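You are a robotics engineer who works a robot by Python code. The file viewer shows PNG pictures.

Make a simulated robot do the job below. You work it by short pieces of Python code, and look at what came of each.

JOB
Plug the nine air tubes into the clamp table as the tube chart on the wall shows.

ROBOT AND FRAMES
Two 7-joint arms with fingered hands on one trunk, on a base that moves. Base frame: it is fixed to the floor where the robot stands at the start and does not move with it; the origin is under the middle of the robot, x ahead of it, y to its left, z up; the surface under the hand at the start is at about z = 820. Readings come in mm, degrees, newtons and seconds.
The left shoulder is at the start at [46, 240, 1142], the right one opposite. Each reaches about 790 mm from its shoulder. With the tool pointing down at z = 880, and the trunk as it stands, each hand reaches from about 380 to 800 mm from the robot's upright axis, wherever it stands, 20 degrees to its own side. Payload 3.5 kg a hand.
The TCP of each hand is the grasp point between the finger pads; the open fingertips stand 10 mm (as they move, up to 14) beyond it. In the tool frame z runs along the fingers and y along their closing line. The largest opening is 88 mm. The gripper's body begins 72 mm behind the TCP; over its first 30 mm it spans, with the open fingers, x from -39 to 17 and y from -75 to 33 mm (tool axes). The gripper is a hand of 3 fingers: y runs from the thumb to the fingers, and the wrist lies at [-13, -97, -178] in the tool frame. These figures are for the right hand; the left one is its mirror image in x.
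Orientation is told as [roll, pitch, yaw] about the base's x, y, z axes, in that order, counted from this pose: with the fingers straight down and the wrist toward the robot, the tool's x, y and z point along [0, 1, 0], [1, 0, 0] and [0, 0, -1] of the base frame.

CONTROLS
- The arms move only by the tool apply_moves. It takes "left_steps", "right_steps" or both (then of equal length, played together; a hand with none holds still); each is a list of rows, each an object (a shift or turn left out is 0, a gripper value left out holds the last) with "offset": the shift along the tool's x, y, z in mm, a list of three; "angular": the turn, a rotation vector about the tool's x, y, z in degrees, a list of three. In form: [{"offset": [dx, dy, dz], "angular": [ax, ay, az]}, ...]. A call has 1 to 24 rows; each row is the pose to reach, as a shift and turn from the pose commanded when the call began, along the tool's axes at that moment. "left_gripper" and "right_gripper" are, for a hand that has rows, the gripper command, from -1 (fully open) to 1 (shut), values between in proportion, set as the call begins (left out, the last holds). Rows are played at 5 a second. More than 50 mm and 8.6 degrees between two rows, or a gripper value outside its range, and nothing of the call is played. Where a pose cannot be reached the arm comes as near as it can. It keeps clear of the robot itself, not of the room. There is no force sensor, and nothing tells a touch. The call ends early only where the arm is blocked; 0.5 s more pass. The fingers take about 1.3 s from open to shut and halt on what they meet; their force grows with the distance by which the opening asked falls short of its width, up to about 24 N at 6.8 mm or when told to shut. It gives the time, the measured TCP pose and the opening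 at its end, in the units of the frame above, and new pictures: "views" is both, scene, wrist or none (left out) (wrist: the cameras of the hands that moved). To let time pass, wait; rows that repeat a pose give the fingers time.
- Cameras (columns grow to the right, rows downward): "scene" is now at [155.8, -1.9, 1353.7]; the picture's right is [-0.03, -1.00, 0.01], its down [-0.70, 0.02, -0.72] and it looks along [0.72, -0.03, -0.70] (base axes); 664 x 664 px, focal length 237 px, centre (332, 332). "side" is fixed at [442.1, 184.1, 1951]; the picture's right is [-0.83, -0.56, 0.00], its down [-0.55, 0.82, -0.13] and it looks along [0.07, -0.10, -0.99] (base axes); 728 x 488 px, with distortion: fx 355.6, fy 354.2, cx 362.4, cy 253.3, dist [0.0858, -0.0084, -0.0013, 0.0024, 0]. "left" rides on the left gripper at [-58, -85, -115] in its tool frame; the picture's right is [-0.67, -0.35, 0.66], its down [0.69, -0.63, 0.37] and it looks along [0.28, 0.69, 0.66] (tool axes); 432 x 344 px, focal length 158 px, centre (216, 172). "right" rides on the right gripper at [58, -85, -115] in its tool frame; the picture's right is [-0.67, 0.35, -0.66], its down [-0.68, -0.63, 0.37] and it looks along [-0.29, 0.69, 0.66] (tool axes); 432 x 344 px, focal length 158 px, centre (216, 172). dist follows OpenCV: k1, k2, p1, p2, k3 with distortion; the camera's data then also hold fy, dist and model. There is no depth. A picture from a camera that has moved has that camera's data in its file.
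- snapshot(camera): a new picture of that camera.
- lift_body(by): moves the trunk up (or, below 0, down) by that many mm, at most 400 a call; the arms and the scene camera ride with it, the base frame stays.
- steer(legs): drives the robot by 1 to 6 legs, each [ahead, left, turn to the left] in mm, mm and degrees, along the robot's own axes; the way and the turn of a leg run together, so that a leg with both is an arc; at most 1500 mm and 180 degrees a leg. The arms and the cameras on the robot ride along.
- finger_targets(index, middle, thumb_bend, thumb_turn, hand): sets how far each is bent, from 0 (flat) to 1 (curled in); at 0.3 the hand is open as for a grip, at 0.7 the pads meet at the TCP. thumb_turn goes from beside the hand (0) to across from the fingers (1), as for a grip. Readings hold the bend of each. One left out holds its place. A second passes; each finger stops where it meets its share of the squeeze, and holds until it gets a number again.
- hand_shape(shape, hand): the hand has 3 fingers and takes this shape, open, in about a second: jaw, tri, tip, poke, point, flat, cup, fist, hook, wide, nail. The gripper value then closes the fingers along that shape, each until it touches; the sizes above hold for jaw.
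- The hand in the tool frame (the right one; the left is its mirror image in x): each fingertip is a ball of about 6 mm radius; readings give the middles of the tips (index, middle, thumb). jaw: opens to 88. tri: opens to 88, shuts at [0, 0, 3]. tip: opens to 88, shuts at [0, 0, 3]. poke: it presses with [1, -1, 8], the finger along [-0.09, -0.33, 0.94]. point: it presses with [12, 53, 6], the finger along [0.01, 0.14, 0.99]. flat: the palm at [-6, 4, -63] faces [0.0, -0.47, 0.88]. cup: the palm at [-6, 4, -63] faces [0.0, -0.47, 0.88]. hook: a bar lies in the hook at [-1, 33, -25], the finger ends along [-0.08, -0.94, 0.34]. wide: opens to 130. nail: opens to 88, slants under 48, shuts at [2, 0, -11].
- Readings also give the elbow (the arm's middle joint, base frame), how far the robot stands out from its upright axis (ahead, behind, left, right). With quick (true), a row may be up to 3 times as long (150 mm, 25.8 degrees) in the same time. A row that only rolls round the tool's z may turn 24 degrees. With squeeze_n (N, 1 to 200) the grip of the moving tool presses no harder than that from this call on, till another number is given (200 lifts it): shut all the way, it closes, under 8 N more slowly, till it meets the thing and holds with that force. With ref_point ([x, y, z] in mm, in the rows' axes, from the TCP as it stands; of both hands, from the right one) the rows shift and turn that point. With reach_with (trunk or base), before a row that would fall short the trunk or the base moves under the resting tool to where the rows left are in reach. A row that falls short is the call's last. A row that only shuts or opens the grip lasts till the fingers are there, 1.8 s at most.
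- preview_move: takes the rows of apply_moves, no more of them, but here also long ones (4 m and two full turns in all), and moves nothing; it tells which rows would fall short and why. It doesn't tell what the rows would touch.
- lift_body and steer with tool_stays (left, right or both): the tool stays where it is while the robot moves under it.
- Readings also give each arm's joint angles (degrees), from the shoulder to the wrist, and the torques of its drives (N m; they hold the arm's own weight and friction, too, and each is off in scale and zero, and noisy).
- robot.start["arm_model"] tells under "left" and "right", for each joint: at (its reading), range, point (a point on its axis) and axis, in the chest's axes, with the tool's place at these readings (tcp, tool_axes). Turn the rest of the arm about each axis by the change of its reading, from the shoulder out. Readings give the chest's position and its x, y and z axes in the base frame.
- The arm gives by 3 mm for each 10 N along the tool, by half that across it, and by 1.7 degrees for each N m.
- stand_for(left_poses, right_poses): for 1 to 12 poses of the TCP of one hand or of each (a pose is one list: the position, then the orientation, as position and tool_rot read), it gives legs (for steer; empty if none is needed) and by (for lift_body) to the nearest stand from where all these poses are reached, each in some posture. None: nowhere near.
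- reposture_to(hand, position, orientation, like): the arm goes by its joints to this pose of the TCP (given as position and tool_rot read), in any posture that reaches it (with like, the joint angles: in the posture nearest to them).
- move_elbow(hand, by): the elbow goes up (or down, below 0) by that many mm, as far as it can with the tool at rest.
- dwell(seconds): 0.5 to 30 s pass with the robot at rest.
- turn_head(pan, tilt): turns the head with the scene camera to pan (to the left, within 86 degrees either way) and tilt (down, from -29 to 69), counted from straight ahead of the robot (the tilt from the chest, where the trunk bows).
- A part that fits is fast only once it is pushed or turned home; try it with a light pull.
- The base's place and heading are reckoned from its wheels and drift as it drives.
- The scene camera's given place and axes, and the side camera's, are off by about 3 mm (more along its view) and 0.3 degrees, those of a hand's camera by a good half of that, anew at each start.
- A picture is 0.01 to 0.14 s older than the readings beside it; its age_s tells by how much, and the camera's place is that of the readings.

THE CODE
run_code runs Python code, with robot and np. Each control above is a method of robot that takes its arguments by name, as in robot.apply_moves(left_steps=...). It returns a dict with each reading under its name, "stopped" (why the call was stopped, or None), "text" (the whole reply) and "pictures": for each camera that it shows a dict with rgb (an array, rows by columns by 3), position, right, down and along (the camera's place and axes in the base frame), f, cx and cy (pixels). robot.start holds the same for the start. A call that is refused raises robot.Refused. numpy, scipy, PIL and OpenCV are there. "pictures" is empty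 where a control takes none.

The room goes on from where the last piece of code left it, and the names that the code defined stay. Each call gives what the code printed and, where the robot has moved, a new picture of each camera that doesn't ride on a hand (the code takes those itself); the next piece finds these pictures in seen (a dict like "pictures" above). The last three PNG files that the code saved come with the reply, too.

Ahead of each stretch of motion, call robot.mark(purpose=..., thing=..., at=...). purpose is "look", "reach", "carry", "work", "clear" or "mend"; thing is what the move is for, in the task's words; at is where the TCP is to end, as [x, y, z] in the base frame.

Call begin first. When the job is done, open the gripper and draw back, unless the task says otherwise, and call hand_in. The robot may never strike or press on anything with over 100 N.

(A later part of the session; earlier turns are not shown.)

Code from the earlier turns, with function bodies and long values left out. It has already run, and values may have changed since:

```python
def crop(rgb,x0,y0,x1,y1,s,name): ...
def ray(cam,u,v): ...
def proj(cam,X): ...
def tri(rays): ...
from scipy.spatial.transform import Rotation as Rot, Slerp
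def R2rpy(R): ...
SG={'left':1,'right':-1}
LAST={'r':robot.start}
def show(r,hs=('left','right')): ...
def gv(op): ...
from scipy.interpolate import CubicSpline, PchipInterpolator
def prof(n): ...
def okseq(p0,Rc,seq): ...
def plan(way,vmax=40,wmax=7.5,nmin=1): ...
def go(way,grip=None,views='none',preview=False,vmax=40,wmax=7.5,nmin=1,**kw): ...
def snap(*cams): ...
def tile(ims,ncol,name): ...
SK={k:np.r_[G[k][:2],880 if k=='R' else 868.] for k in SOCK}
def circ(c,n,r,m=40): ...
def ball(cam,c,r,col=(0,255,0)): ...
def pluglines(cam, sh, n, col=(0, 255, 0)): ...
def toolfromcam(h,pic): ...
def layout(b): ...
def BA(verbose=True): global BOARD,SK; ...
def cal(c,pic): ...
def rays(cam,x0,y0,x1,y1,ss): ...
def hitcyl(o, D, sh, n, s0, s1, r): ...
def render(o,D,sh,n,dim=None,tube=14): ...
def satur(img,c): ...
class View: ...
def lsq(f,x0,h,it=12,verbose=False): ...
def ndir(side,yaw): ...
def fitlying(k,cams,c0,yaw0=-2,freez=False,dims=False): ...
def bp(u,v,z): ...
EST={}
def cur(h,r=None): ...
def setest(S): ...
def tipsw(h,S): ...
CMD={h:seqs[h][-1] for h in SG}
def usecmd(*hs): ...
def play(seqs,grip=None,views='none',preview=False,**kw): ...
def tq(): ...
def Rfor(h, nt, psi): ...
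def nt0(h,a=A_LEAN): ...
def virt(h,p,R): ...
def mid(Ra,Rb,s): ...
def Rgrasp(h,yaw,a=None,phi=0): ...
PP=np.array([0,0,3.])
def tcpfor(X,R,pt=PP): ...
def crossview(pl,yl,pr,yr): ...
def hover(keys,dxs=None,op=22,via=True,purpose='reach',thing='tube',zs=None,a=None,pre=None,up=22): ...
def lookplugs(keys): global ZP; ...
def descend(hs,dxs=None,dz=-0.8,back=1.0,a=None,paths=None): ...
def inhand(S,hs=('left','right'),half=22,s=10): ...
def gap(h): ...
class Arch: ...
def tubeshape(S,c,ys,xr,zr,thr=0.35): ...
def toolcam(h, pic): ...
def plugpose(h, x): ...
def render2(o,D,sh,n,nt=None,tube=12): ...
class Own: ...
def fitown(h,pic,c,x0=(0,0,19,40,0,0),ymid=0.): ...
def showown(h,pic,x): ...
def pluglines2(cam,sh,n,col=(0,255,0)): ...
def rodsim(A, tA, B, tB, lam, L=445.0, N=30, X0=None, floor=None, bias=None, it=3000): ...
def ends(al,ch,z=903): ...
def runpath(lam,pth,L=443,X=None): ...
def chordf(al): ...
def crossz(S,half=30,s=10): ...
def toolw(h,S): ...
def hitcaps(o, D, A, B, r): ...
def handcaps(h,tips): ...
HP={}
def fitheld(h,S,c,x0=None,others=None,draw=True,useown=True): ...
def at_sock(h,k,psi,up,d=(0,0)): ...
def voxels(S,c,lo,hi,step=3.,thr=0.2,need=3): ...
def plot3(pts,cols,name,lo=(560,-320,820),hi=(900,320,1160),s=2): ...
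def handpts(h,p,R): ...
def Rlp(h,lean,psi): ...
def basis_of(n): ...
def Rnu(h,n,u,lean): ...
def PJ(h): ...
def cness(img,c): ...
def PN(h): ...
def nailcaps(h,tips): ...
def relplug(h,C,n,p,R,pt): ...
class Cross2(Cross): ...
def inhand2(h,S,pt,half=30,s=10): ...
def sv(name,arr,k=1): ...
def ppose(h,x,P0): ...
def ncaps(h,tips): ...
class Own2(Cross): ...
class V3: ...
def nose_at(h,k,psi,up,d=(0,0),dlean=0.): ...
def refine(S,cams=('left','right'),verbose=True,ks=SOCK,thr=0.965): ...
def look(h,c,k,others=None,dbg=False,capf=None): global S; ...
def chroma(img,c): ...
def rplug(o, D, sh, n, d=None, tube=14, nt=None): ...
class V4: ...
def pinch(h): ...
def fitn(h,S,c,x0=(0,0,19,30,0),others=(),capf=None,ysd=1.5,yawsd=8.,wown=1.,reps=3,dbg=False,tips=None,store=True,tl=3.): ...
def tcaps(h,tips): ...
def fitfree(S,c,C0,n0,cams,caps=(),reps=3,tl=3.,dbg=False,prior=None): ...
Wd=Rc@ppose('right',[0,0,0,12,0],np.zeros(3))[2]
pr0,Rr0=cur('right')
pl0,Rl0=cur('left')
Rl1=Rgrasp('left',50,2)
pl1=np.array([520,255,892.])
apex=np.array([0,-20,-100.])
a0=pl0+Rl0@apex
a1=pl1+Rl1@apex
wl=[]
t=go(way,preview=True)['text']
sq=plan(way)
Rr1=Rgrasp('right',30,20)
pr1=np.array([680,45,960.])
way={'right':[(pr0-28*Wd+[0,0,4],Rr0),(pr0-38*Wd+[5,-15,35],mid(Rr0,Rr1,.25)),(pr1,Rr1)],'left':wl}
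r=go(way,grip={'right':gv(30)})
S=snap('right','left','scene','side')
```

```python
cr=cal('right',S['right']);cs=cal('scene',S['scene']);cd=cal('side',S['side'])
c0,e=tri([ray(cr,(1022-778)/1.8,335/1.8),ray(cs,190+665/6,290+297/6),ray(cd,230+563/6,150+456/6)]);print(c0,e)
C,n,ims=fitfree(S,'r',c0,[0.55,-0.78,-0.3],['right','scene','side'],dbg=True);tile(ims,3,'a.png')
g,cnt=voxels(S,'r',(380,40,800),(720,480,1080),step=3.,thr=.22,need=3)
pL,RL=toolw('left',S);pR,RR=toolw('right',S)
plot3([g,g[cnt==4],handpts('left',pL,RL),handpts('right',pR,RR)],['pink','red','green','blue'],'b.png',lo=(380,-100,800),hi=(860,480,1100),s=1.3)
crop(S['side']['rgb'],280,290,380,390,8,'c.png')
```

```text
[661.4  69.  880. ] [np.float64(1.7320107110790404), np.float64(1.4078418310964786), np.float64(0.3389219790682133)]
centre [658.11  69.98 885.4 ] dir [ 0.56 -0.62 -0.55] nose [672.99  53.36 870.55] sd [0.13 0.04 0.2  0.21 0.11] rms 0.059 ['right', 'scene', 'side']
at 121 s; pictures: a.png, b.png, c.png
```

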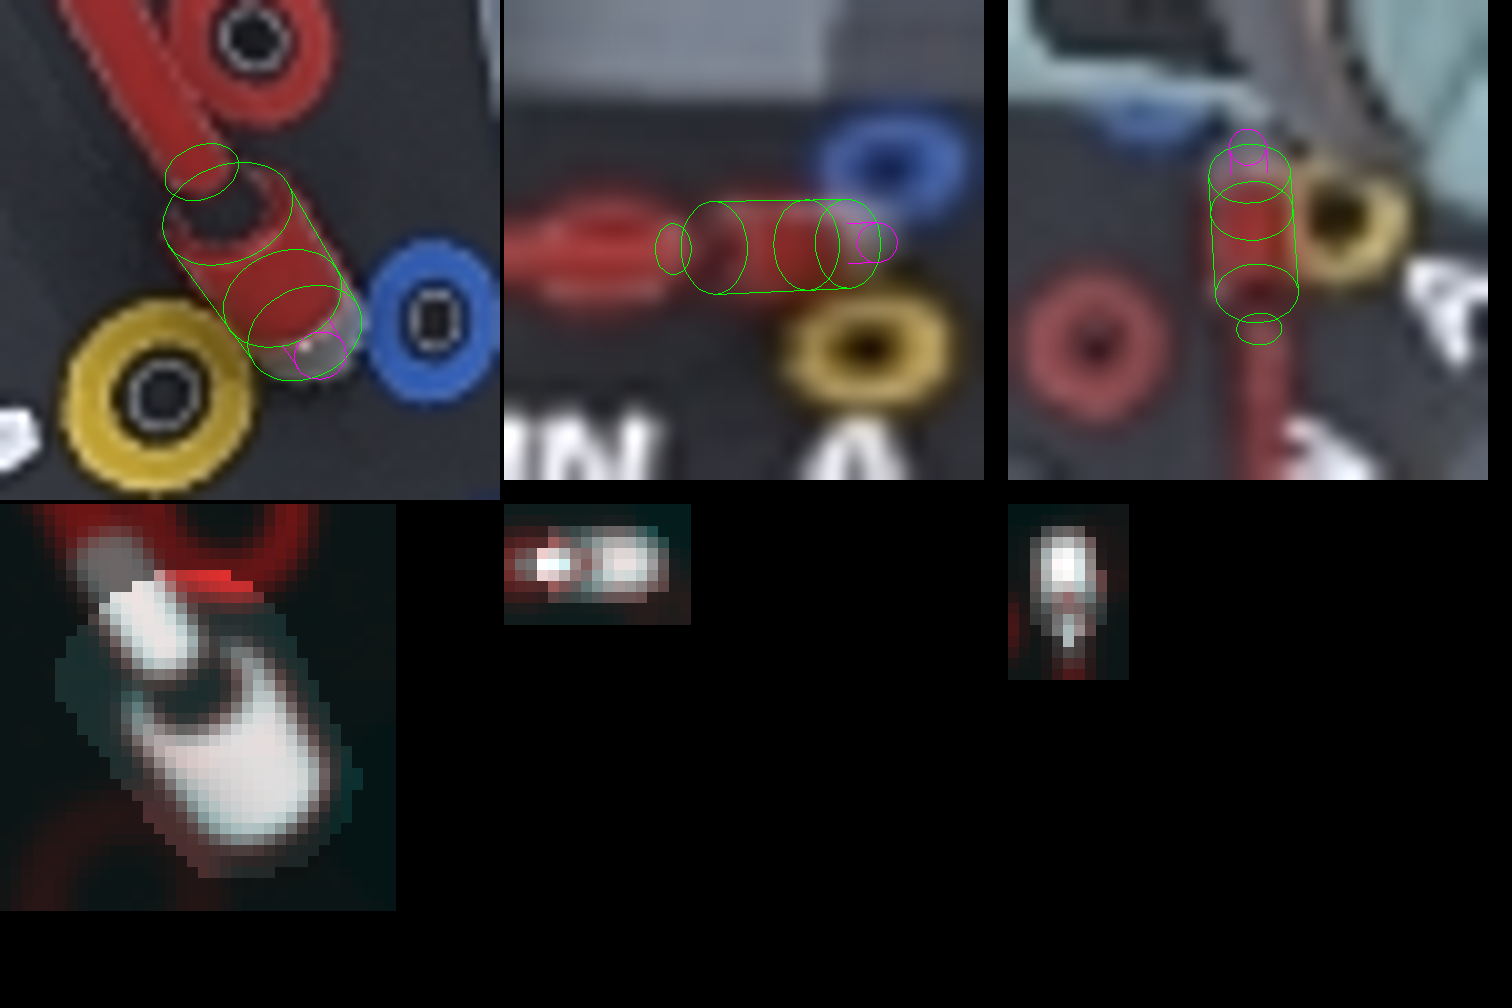

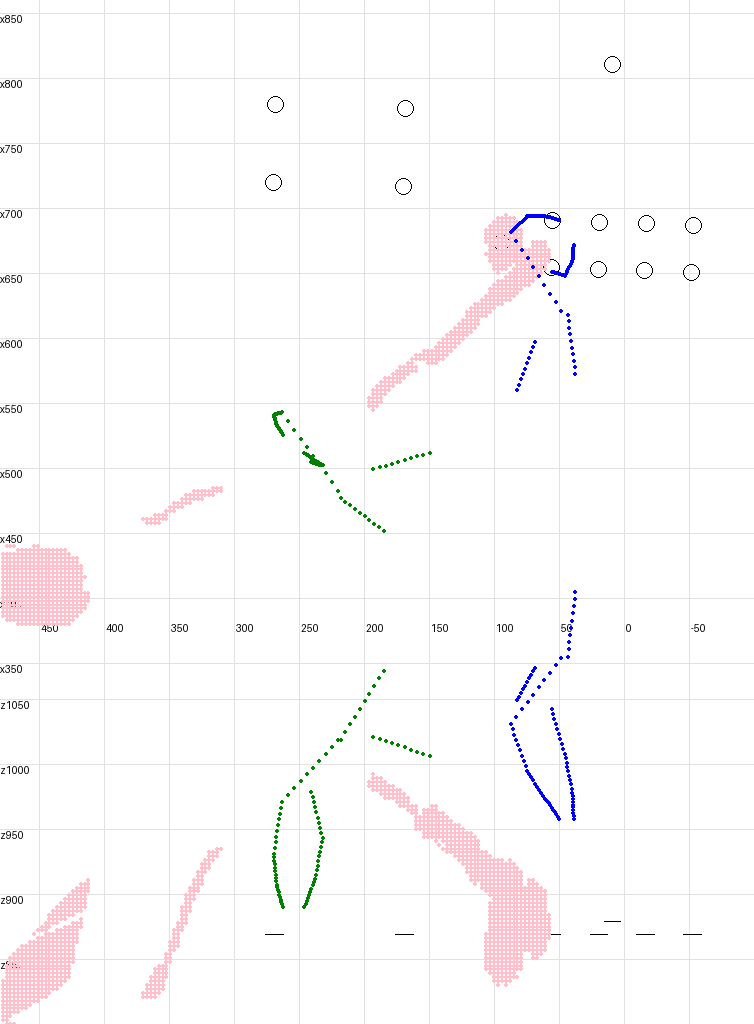

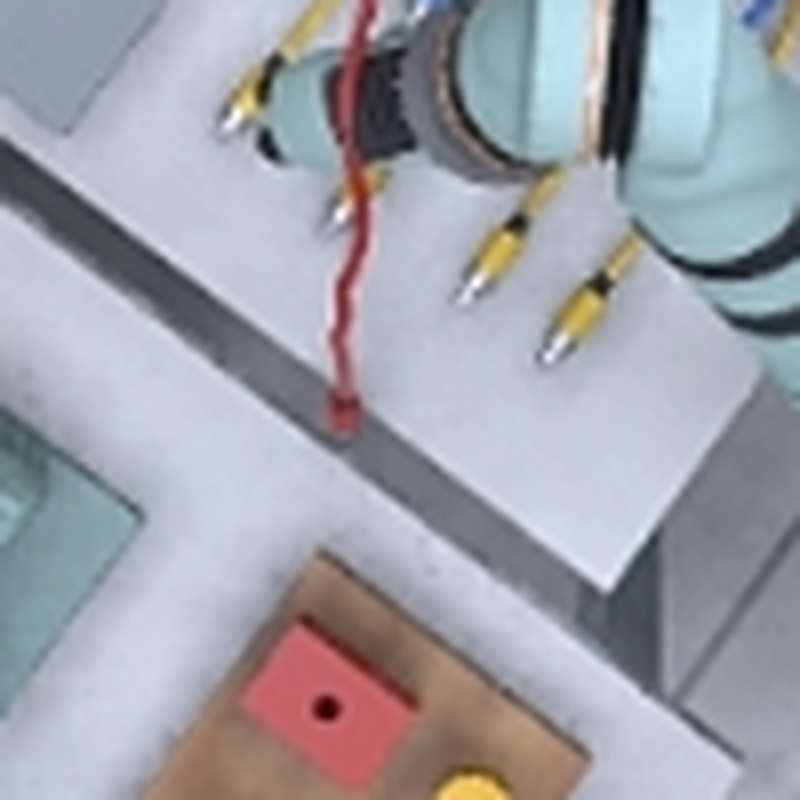

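```python
NOSE=10.3
def Rroll(h,n,lean,roll):
    n=np.array(n,float)/np.linalg.norm(n);d=np.array([0,0,-1.]);d-=n*(d@n);d/=np.linalg.norm(d)
    R,u=Rnu(h,n,d,lean);u2=d*np.cos(np.radians(roll))+R[:,1]*np.sin(np.radians(roll))
    return Rnu(h,n,u2,lean)
Rg,Wg=Rroll('right',n,45,18);print(R2rpy(Rg),Wg,Rg[:,1])
pg=tcpfor(C-1.0*n+1.5*Wg,Rg)
robot.mark(purpose='reach',thing='red tube, plug for the regulator',at=[float(x) for x in pg])
LAST['r']=robot.hand_shape(shape='tip',hand='right')
EST.clear();p0,Rc=cur('right')
way={'right':[(pg-22*Rg[:,2],Rg)]}
print(go(way,preview=True)['text'][:200])
r=go(way,grip={'right':gv(24)},nmin=6,vmax=25);show(r,['right'])
S=snap('right','scene','side');refine(S);setest({'right':S['right']})
p,R=toolw('right',S);caps=[(p+R@A,p+R@B,rr) for A,B,rr in tcaps('right',r['right_fingertips'])]
C2,n2,ims=fitfree(S,'r',C,n,['right'],caps,dbg=True,prior=lambda Cc,m:(Cc-C)/1.*.1);tile(ims,3,'a.png');print(C,n,'track',p-CMD['right'][0])
```

```text
[-10.  -14.9  31.7] [-0.1  0.6 -0.8] [0.8 0.5 0.3]
every row is in reach
right fingertips at the last pose, as now bent (base frame): [[689.0, 96.0, 917.0], [638.0, 64.0, 945.0], [608.0, 46.0, 893.0]]
t 123.8 stopped None chest [62.6, 1.2, 1145.1]
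right [648.3, 69.9, 907.1] [-10.0, -14.7, 31.7] open 23.2 tips [[0.8, 13.7, 2.0], [-7.6, -3.0, -40.2], [0.4, -13.8, 2.3]] elb [411.6, -252.4, 1081.3] q [82.1, 24.0, -72.6, 82.7, 47.8, -68.8, 74.9]
right rings ['1y', '2b', 'Bb', 'Cb', 'Db', 'Ay', 'By', 'Cy'] e [ 1.02 -0.54 -0.47  0.09 -0.06 -0.08] rms 0.02
centre [657.38  68.78 885.75] dir [ 0.57 -0.61 -0.55] nose [673.18  52.08 870.48] sd [0.31 0.12 0.23 0.46 0.41] rms 0.065 ['right']
[658.1  70.  885.4] [ 0.6 -0.6 -0.6] track [ 0.1 -0.9 -1.1]
at 124 s; pictures: scene, side, a.png
```

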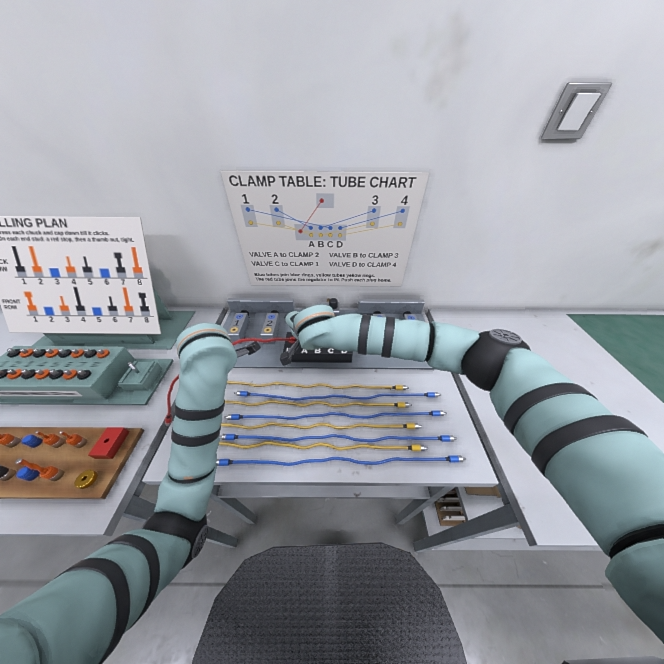

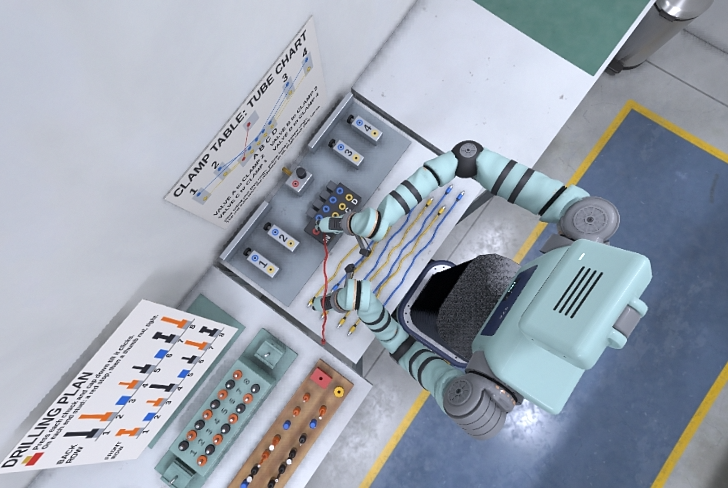

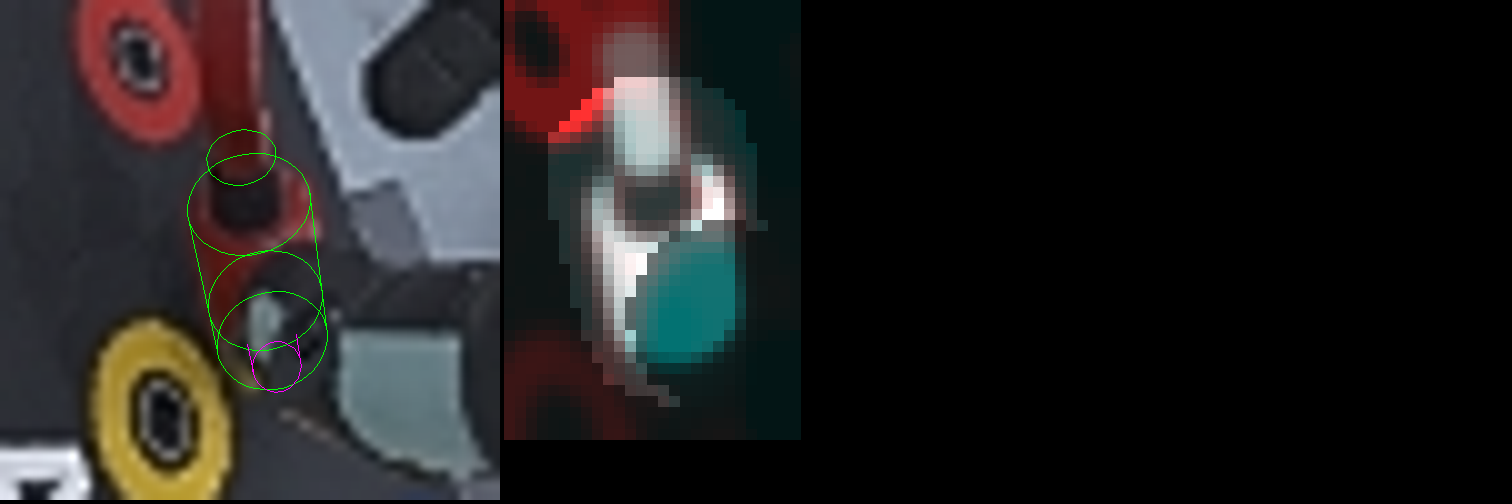

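```python
C=(C+C2)/2;n=n2
pg=tcpfor(C-1.0*n+1.3*Wg,Rg);z=Rg[:,2]
r=play({'right':[(pg-12*z,Rg),(pg-4*z,Rg),(pg,Rg)]},squeeze_n=200);usecmd('right')
r=play({'right':[(pg,Rg)]*3},grip={'right':1.});show(r,['right']);tq()
S=snap('right','scene');refine(S)
print('track',toolw('right',S)[0]-pg)
ims=fitn('right',S,'r',[0,0,18,45,0],capf=tcaps,dbg=True,tl=4.);tile(ims,2,'a.png')
```

```text
t 126.4 stopped None chest [62.6, 1.3, 1145.1]
right [655.6, 70.4, 887.5] [-10.0, -14.7, 31.7] open 5.7 tips [[1.4, 8.9, 3.1], [-6.8, -3.0, -44.1], [-0.7, -8.9, 2.5]] elb [410.7, -250.6, 1070.0] q [80.6, 22.7, -73.3, 79.4, 45.2, -65.6, 73.8]
torques {'left': [7.62, 0.37, 0.01, 4.57, -0.35, -0.16, -0.2], 'right': [14.73, 2.71, 5.74, 1.59, -0.3, 0.16, 0.04]}
right rings ['1b', '1y', '2y', 'IN', 'Bb', 'Cb', 'Db', 'By', 'Cy'] e [-0.5  -1.07 -0.12  0.06  0.   -0.06] rms 0.02
track [ 0.  -0.   0.4]
right w,y,s,lean,yaw [-3.16 -1.23 17.27 44.33  1.94] sd [0.1  0.17 0.16 0.28 0.44] rms 0.057 [] | nose [672.53  51.44 872.97] tilt [ 33.5  -34.92]
at 126 s; pictures: scene, side, a.png
```

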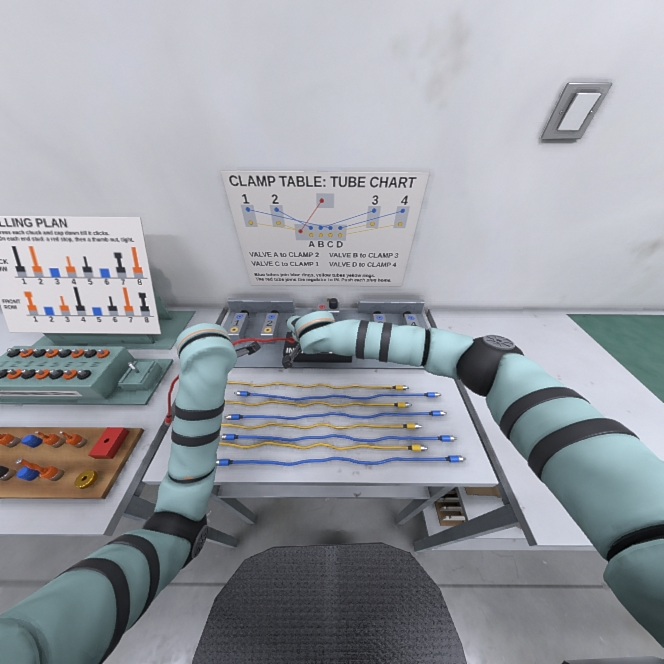

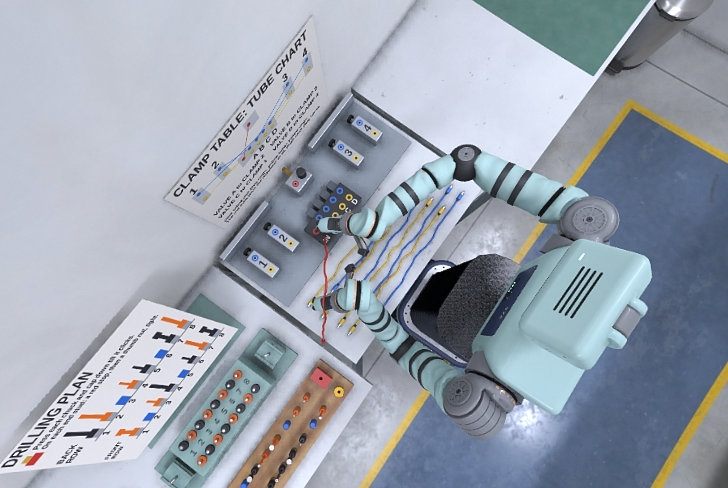

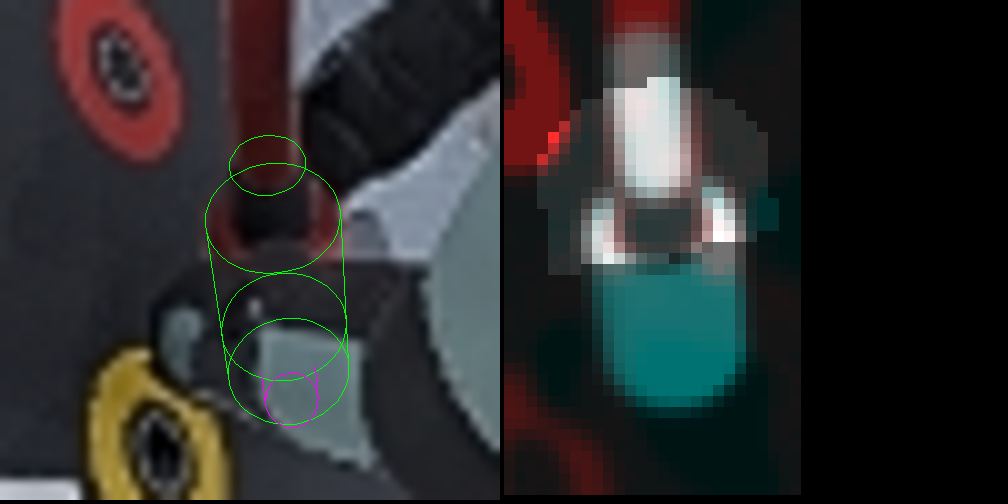

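```python
S=snap('right','left');refine(S)
ims=fitn('right',S,'r',[-2,0,18,45,0],capf=tcaps,dbg=True,tl=4.,ysd=.15)
ims=fitn('right',S,'r',[-2,0,18,45,0],capf=tcaps,dbg=True,tl=8.,ysd=.15);tile(ims,2,'a.png')
p,R=toolw('right',S);relplug('right',C,n,p,R,PP)
print(proj(cal('left',S['left']),C))
```

```text
left rings ['1y'] e [-0.56  0.25 -0.27 -0.01  0.03  0.02] rms 0.01
right rings ['1b', '1y', '2y', 'IN', 'Bb', 'Cb', 'Db', 'By', 'Cy'] e [-0.51 -1.07 -0.14  0.06 -0.01 -0.06] rms 0.03
right w,y,s,lean,yaw [-2.6  -0.01 19.58 43.75  0.84] sd [0.06 0.06 0.11 0.24 0.34] rms 0.055 [] | nose [674.38  50.52 871.7 ] tilt [ 32.68 -35.83]
right w,y,s,lean,yaw [-2.65  0.05 19.94 42.83 -0.14] sd [0.06 0.07 0.1  0.25 0.36] rms 0.059 [] | nose [674.24  49.77 871.84] tilt [ 31.98 -36.87]
w -0.9 y -0.1 s 18.7 lean 45.4 yaw 1.2
[[ 787.7 -132.5]]
at 126 s; pictures: a.png
```

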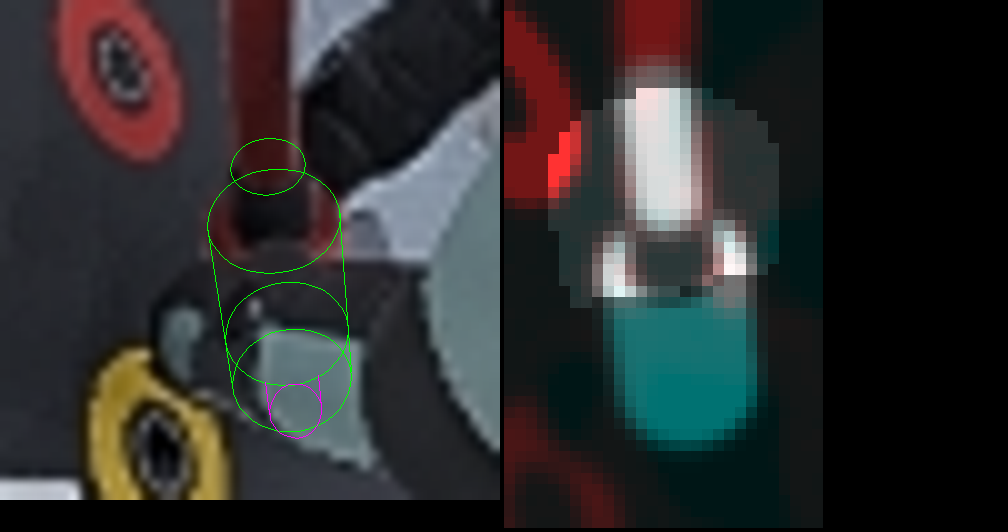

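```python
usecmd('right')
pg2=pg-1.9*Wg+1.8*n
robot.mark(purpose='mend',thing='red tube, centre the plug in the pinch',at=[float(x) for x in pg2])
r=play({'right':[(pg,Rg),(pg,Rg),(pg2,Rg)]},grip={'right':gv(19)});show(r,['right'])
S=snap('right');refine(S);print('track',toolw('right',S)[0]-pg2)
ims=fitn('right',S,'r',[1,0,17,45,0],capf=tcaps,dbg=True,tl=6.,ysd=1.5);tile(ims,2,'a.png')
p,R=toolw('right',S);relplug('right',C,n,p,R,PP)
```

```text
t 128.6 stopped None chest [62.5, 1.3, 1145.1]
right [656.6, 69.4, 887.9] [-10.0, -14.7, 31.7] open 22.8 tips [[-0.1, 15.8, 3.0], [-6.5, -3.4, -40.2], [-1.0, -16.0, 2.6]] elb [409.0, -249.7, 1072.5] q [80.6, 22.9, -73.3, 79.4, 45.3, -65.4, 73.5]
right rings ['1b', '1y', '2y', 'IN', 'Cb', 'Db', 'By', 'Cy'] e [-0.04  0.23  0.29 -0.06 -0.07  0.  ] rms 0.07
track [0.1 0.3 0.4]
right w,y,s,lean,yaw [ 0.59 -0.67 19.13 42.18 -0.95] sd [0.12 0.21 0.27 0.34 0.56] rms 0.06 [] | nose [673.83  49.49 870.1 ] tilt [ 31.34 -37.64]
w 0.8 y -0.3 s 17.1 lean 45.3 yaw 1.3
at 129 s; pictures: scene, side, a.png
```

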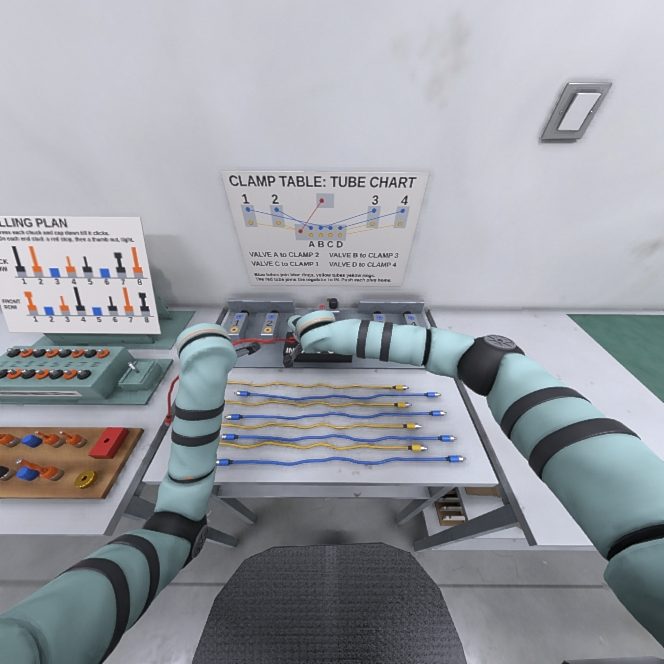

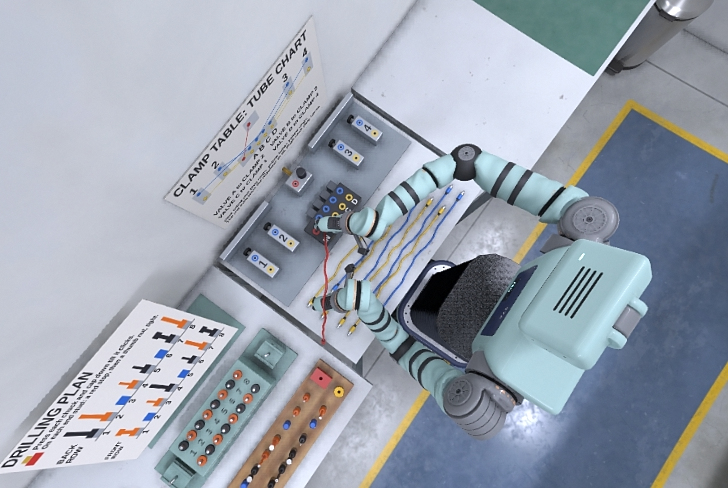

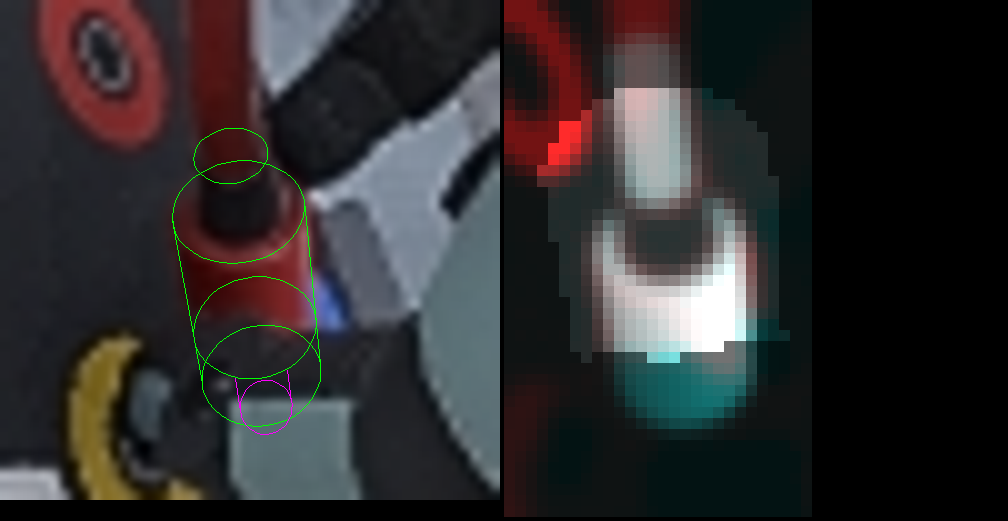

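```python
usecmd('right')
pg3=pg2+1.2*n-0.3*Rg[:,1]
r=play({'right':[(pg3,Rg)]*3},grip={'right':1.});show(r,['right'])
S=snap('right');refine(S);print('track',toolw('right',S)[0]-pg3)
ims=fitn('right',S,'r',[0,0,18,43,0],capf=tcaps,dbg=True,tl=6.,ysd=.3);tile(ims,2,'a.png')
```

```text
t 129.7 stopped None chest [62.5, 1.3, 1145.1]
right [655.6, 68.3, 886.4] [-10.0, -14.7, 31.7] open 10.2 tips [[0.8, 9.9, 2.2], [-7.6, -3.7, -41.4], [0.3, -10.3, 2.1]] elb [409.0, -249.7, 1072.5] q [80.6, 23.0, -73.3, 79.4, 45.2, -65.3, 73.4]
right rings ['1b', '1y', '2y', 'IN', 'Bb', 'Cb', 'Db', 'By', 'Cy'] e [-0.83  0.45 -1.54  0.06  0.01 -0.03] rms 0.03
track [-0.2  0.7  0.4]
right w,y,s,lean,yaw [ 0.44 -0.03 17.05 39.6  -2.2 ] sd [0.08 0.13 0.19 0.36 0.51] rms 0.066 [] | nose [673.02  49.59 871.6 ] tilt [ 30.52 -39.69]
at 130 s; pictures: scene, side, a.png
```

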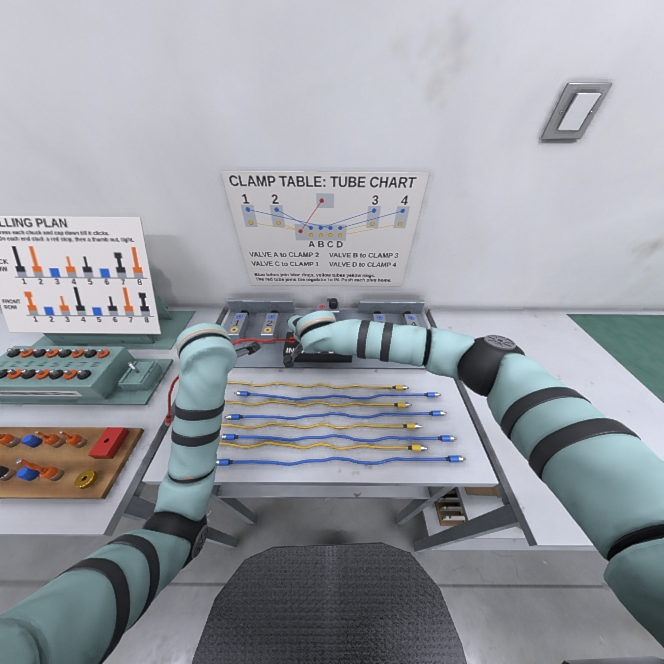

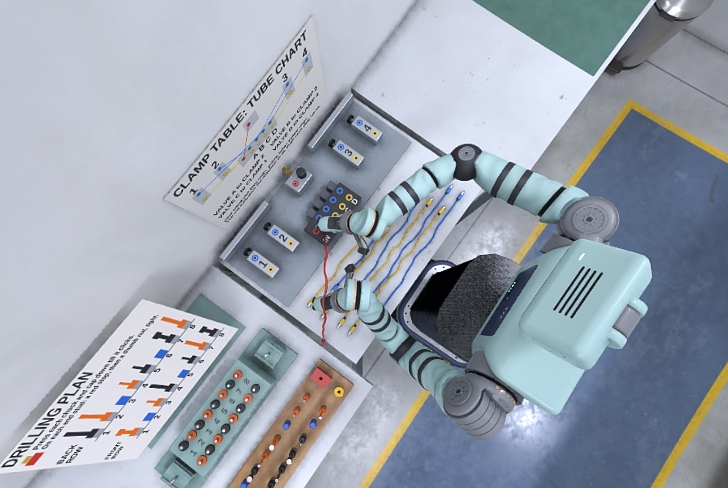

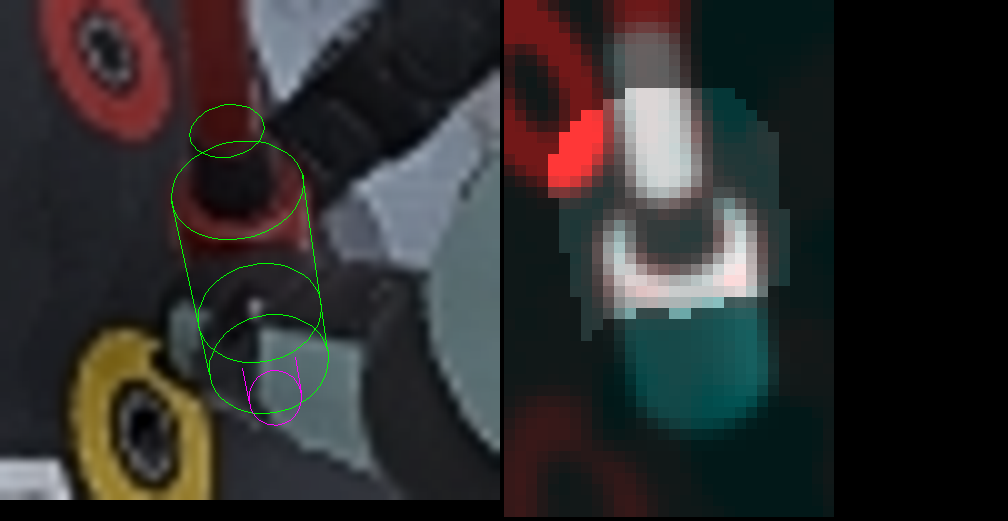

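```python
S=snap('right','left');refine(S)
ims=fitn('right',S,'r',HP['right']['x'],capf=tcaps,tl=6.,ysd=.3)
setest(S);pr0,Rr0=cur('right');pl0,Rl0=cur('left')
pr1,Rr1=nose_at('right','R',45,14)
Rl1=Rgrasp('left',22,2);hang=Rl0.T@(np.array([520,252,990.])-pl0);print(hang)
pl1=np.array([725,155,1045.])-Rl1@hang
way={'right':[(pr0+[8,-4,30],mid(Rr0,Rr1,.15)),(pr0+(pr1-pr0)*[.6,.6,0]+[0,0,48],mid(Rr0,Rr1,.65)),(pr1,Rr1)],
     'left':[(pl0+[8,-8,42],mid(Rl0,Rl1,.1)),(pl0+(pl1-pl0)*[.6,.6,0]+[0,0,66],mid(Rl0,Rl1,.6)),(pl1,Rl1)]}
def sync(way,n,ts=None):
    # both hands pass their k-th waypoint at the same time
    out={}
    for h,w in way.items():
        P=[cur(h)]+list(w);t=np.array(ts if ts is not None else np.linspace(0,1,len(P)),float)
        f=PchipInterpolator(t,np.array([p for p,R in P]));sl=Slerp(t,Rot.from_matrix([R for p,R in P]))
        out[h]=[(np.array(f(min(s,1))),sl(min(s,1)).as_matrix()) for s in prof(n)]
    return out
sq=sync(way,18,[0,.18,.65,1]);print([okseq(*cur(h),sq[h]) for h in sq])
print(play(sq,preview=True)['text'][:700])
print(pr1,R2rpy(Rr1),pl1)
print(min(np.linalg.norm(virt('left',*a)['position']-virt('right',*b)['position']) for a,b in zip(sq['left'],sq['right'])))
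```

```text
left rings ['1y'] e [-0.57  0.27 -0.27 -0.    0.03  0.02] rms 0.01
right rings ['1b', '1y', '2y', 'IN', 'Bb', 'Cb', 'Db', 'By', 'Cy'] e [-0.82  0.46 -1.5   0.06  0.02 -0.03] rms 0.02
right w,y,s,lean,yaw [ 0.48 -0.12 17.   39.67 -2.43] sd [0.1  0.14 0.17 0.34 0.5 ] rms 0.067 [] | nose [672.81  49.57 871.52] tilt [ 30.31 -39.76]
[  1.   -1.1 -96.8]
[True, True]
every row is in reach
left fingertips at the last pose, as now bent (base frame): [[742.0, 166.0, 944.0], [721.0, 164.0, 988.0], [710.0, 153.0, 944.0]]
right fingertips at the last pose, as now bent (base frame): [[817.0, 2.0, 921.0], [778.0, -20.0, 944.0], [803.0, 13.0, 920.0]]
[808.8   6.4 922. ] [ 50.3  -2.4 -43. ] [725.2 157.6 948.2]
58.3558102650802
at 130 s; pictures: scene, side
```

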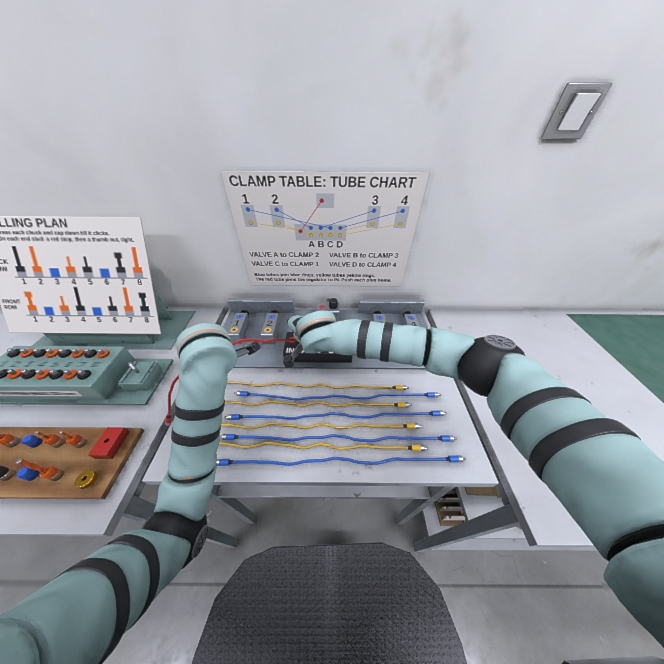

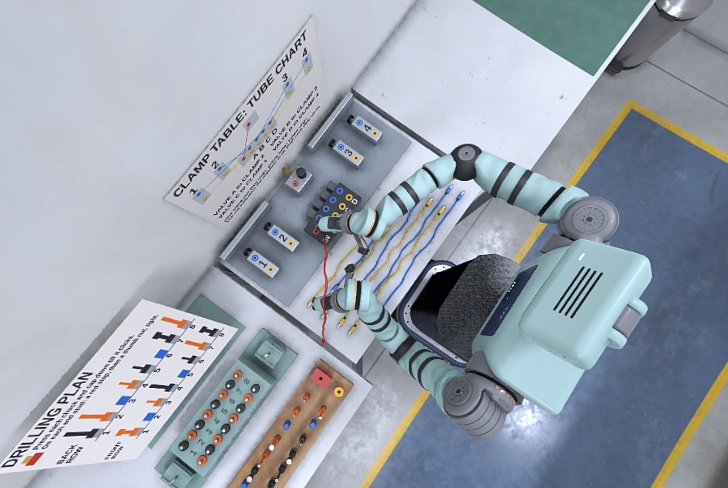

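```python
pl1=pl1+[0,8,0]
way['left']=[(pl0+[8,-6,42],mid(Rl0,Rl1,.1)),(pl0+(pl1-pl0)*[.6,.5,0]+[0,0,66],mid(Rl0,Rl1,.65)),(pl1,Rl1)]
sq=sync(way,18,[0,.18,.65,1])
robot.mark(purpose='carry',thing='red tube, plug for the regulator',at=[float(x) for x in pr1])
r=play(sq);show(r);tq()
```

```text
t 134.3 stopped None chest [63.4, 0.4, 1144.8]
left [725.3, 167.3, 946.9] [2.3, 0.2, 22.3] open 21.7 tips [[-0.2, 17.1, 3.2], [7.6, -3.9, -39.9], [0.0, -17.0, 3.1]] elb [393.6, 251.0, 1019.0] q [67.6, 16.2, -15.0, 66.9, 41.6, -114.3, 80.4]
right [808.5, 7.5, 921.2] [50.5, -2.5, -43.1] open 0.0 tips [[3.9, -10.3, -3.8], [-7.9, -0.5, -44.3], [-4.1, 7.9, -2.8]] elb [398.9, -201.7, 1043.2] q [75.4, 10.7, -46.5, 44.6, 19.7, -55.0, 135.3]
torques {'left': [12.09, 4.07, 1.88, 5.35, -0.37, 0.12, -0.19], 'right': [16.55, 1.8, 3.56, 3.41, -0.33, 0.13, 0.0]}
at 135 s; pictures: scene, side
```

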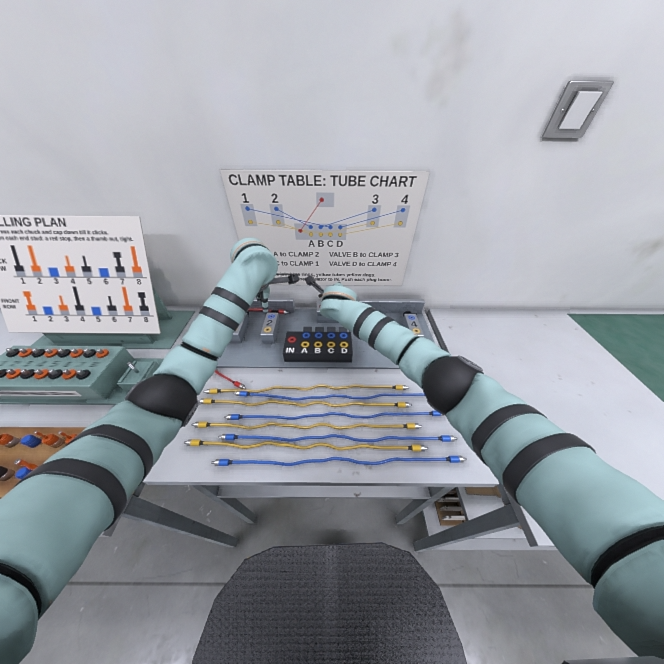

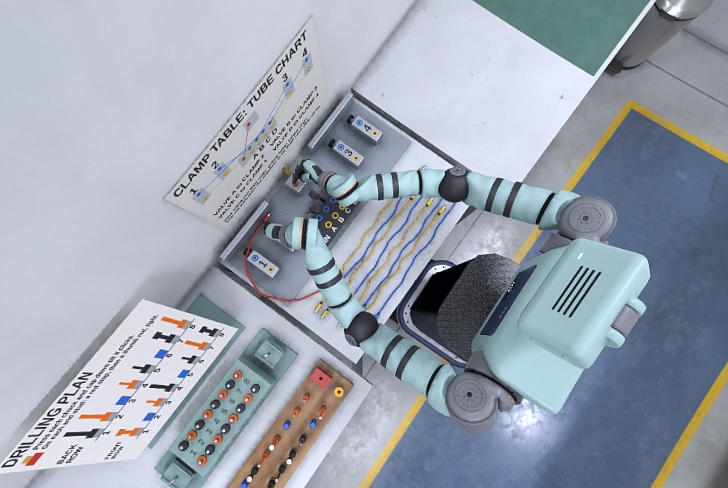

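```python
def look(h,c,k,others=(),dbg=True,capf=None,tl=5.,ysd=.35):
    global S
    S=snap(h,*others);refine(S,[q for q in S if q in SG])
    p,R=toolw(h,S)
    with np.printoptions(precision=2): print('track',p-CMD[h][0],'rot err',Rot.from_matrix(R@CMD[h][1].T).as_rotvec(degrees=True))
    ims=fitn(h,S,c,HP[h]['x'],others=others,dbg=dbg,capf=capf or tcaps,tl=tl,ysd=ysd)
    if ims: tile(ims,2,'a.png')
    nz=p+R@(HP[h]['sh']+NOSE*HP[h]['n'])-SK[k]
    with np.printoptions(precision=2): print('nose - socket',nz)
    return nz
nz=look('right','r','R',['left'])
sv('b.png',np.hstack([S['left']['rgb'],S['right']['rgb']]),1.8)
```

```text
right no rings
left rings ['2b', 'IN'] e [-1.01 -0.07  0.38  0.01  0.01  0.01] rms 0.01
track [-0.14 -0.25 -0.15] rot err [ 0.12 -0.12 -0.19]
no plug seen
nose - socket [-0.08 -0.19 13.86]
at 135 s; pictures: b.png
```

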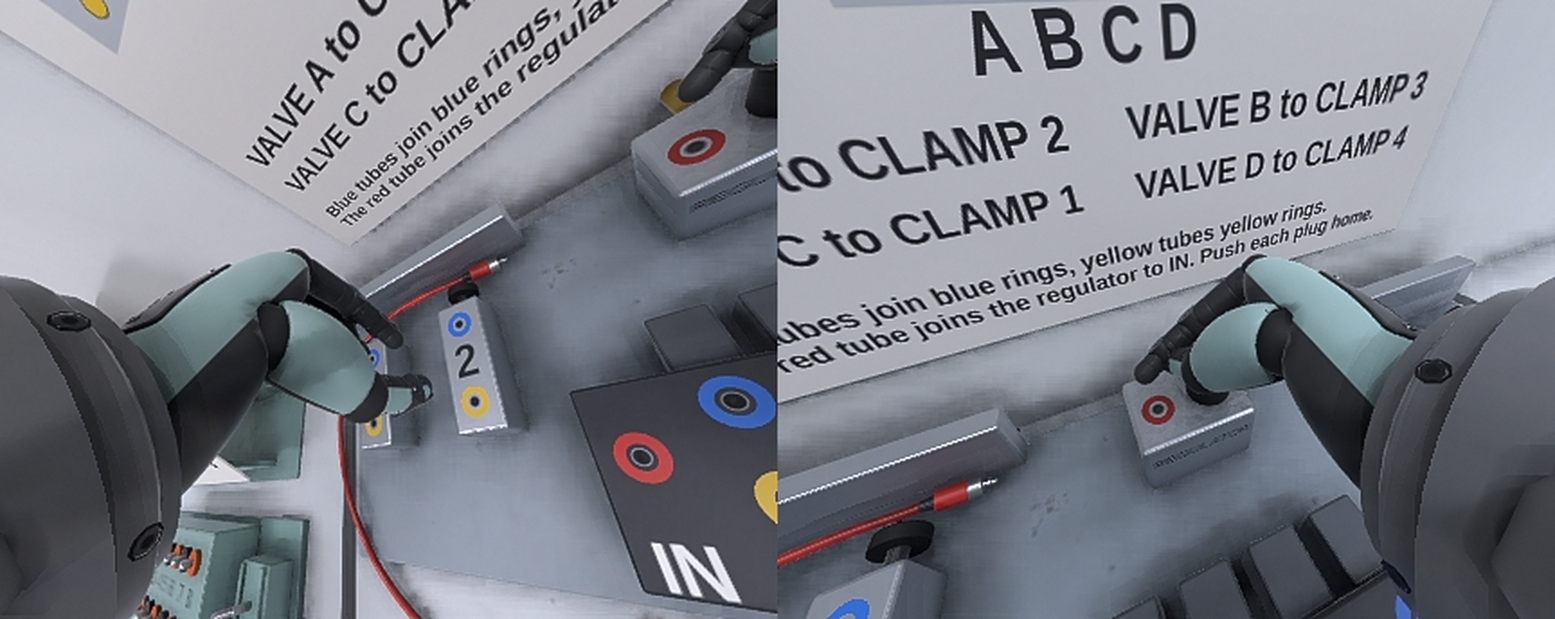

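```python
S=snap('right','left','scene','side');refine(S)
cr=cal('right',S['right']);cl_=cal('left',S['left']);cs=cal('scene',S['scene']);cd=cal('side',S['side'])
crop(S['side']['rgb'],225,170,385,340,6,'b.png')
crop(S['scene']['rgb'],185,340,305,420,9,'c.png')
c0,e=tri([ray(cr,(952-778)/1.8,494/1.8),ray(cl_,480/1.8,270/1.8)]);print(c0,e)
CA,nA,ims=fitfree(S,'r',c0,[0.1,-1,0],['right','left']);tile(ims,2,'a.png')
```

```text
left rings ['2b', 'IN'] e [-1.01 -0.07  0.38  0.01  0.01  0.01] rms 0.01
right no rings
[833.4 147.1 842.6] [np.float64(0.18522452938022574), np.float64(0.18522452938021103)]
centre [835.17 148.7  837.79] dir [ 0.06 -0.98 -0.21] nose [836.75 121.76 832.04] sd [0.1  0.09 0.14 0.28 0.2 ] rms 0.043 ['right', 'left']
at 135 s; pictures: b.png, c.png, a.png
```

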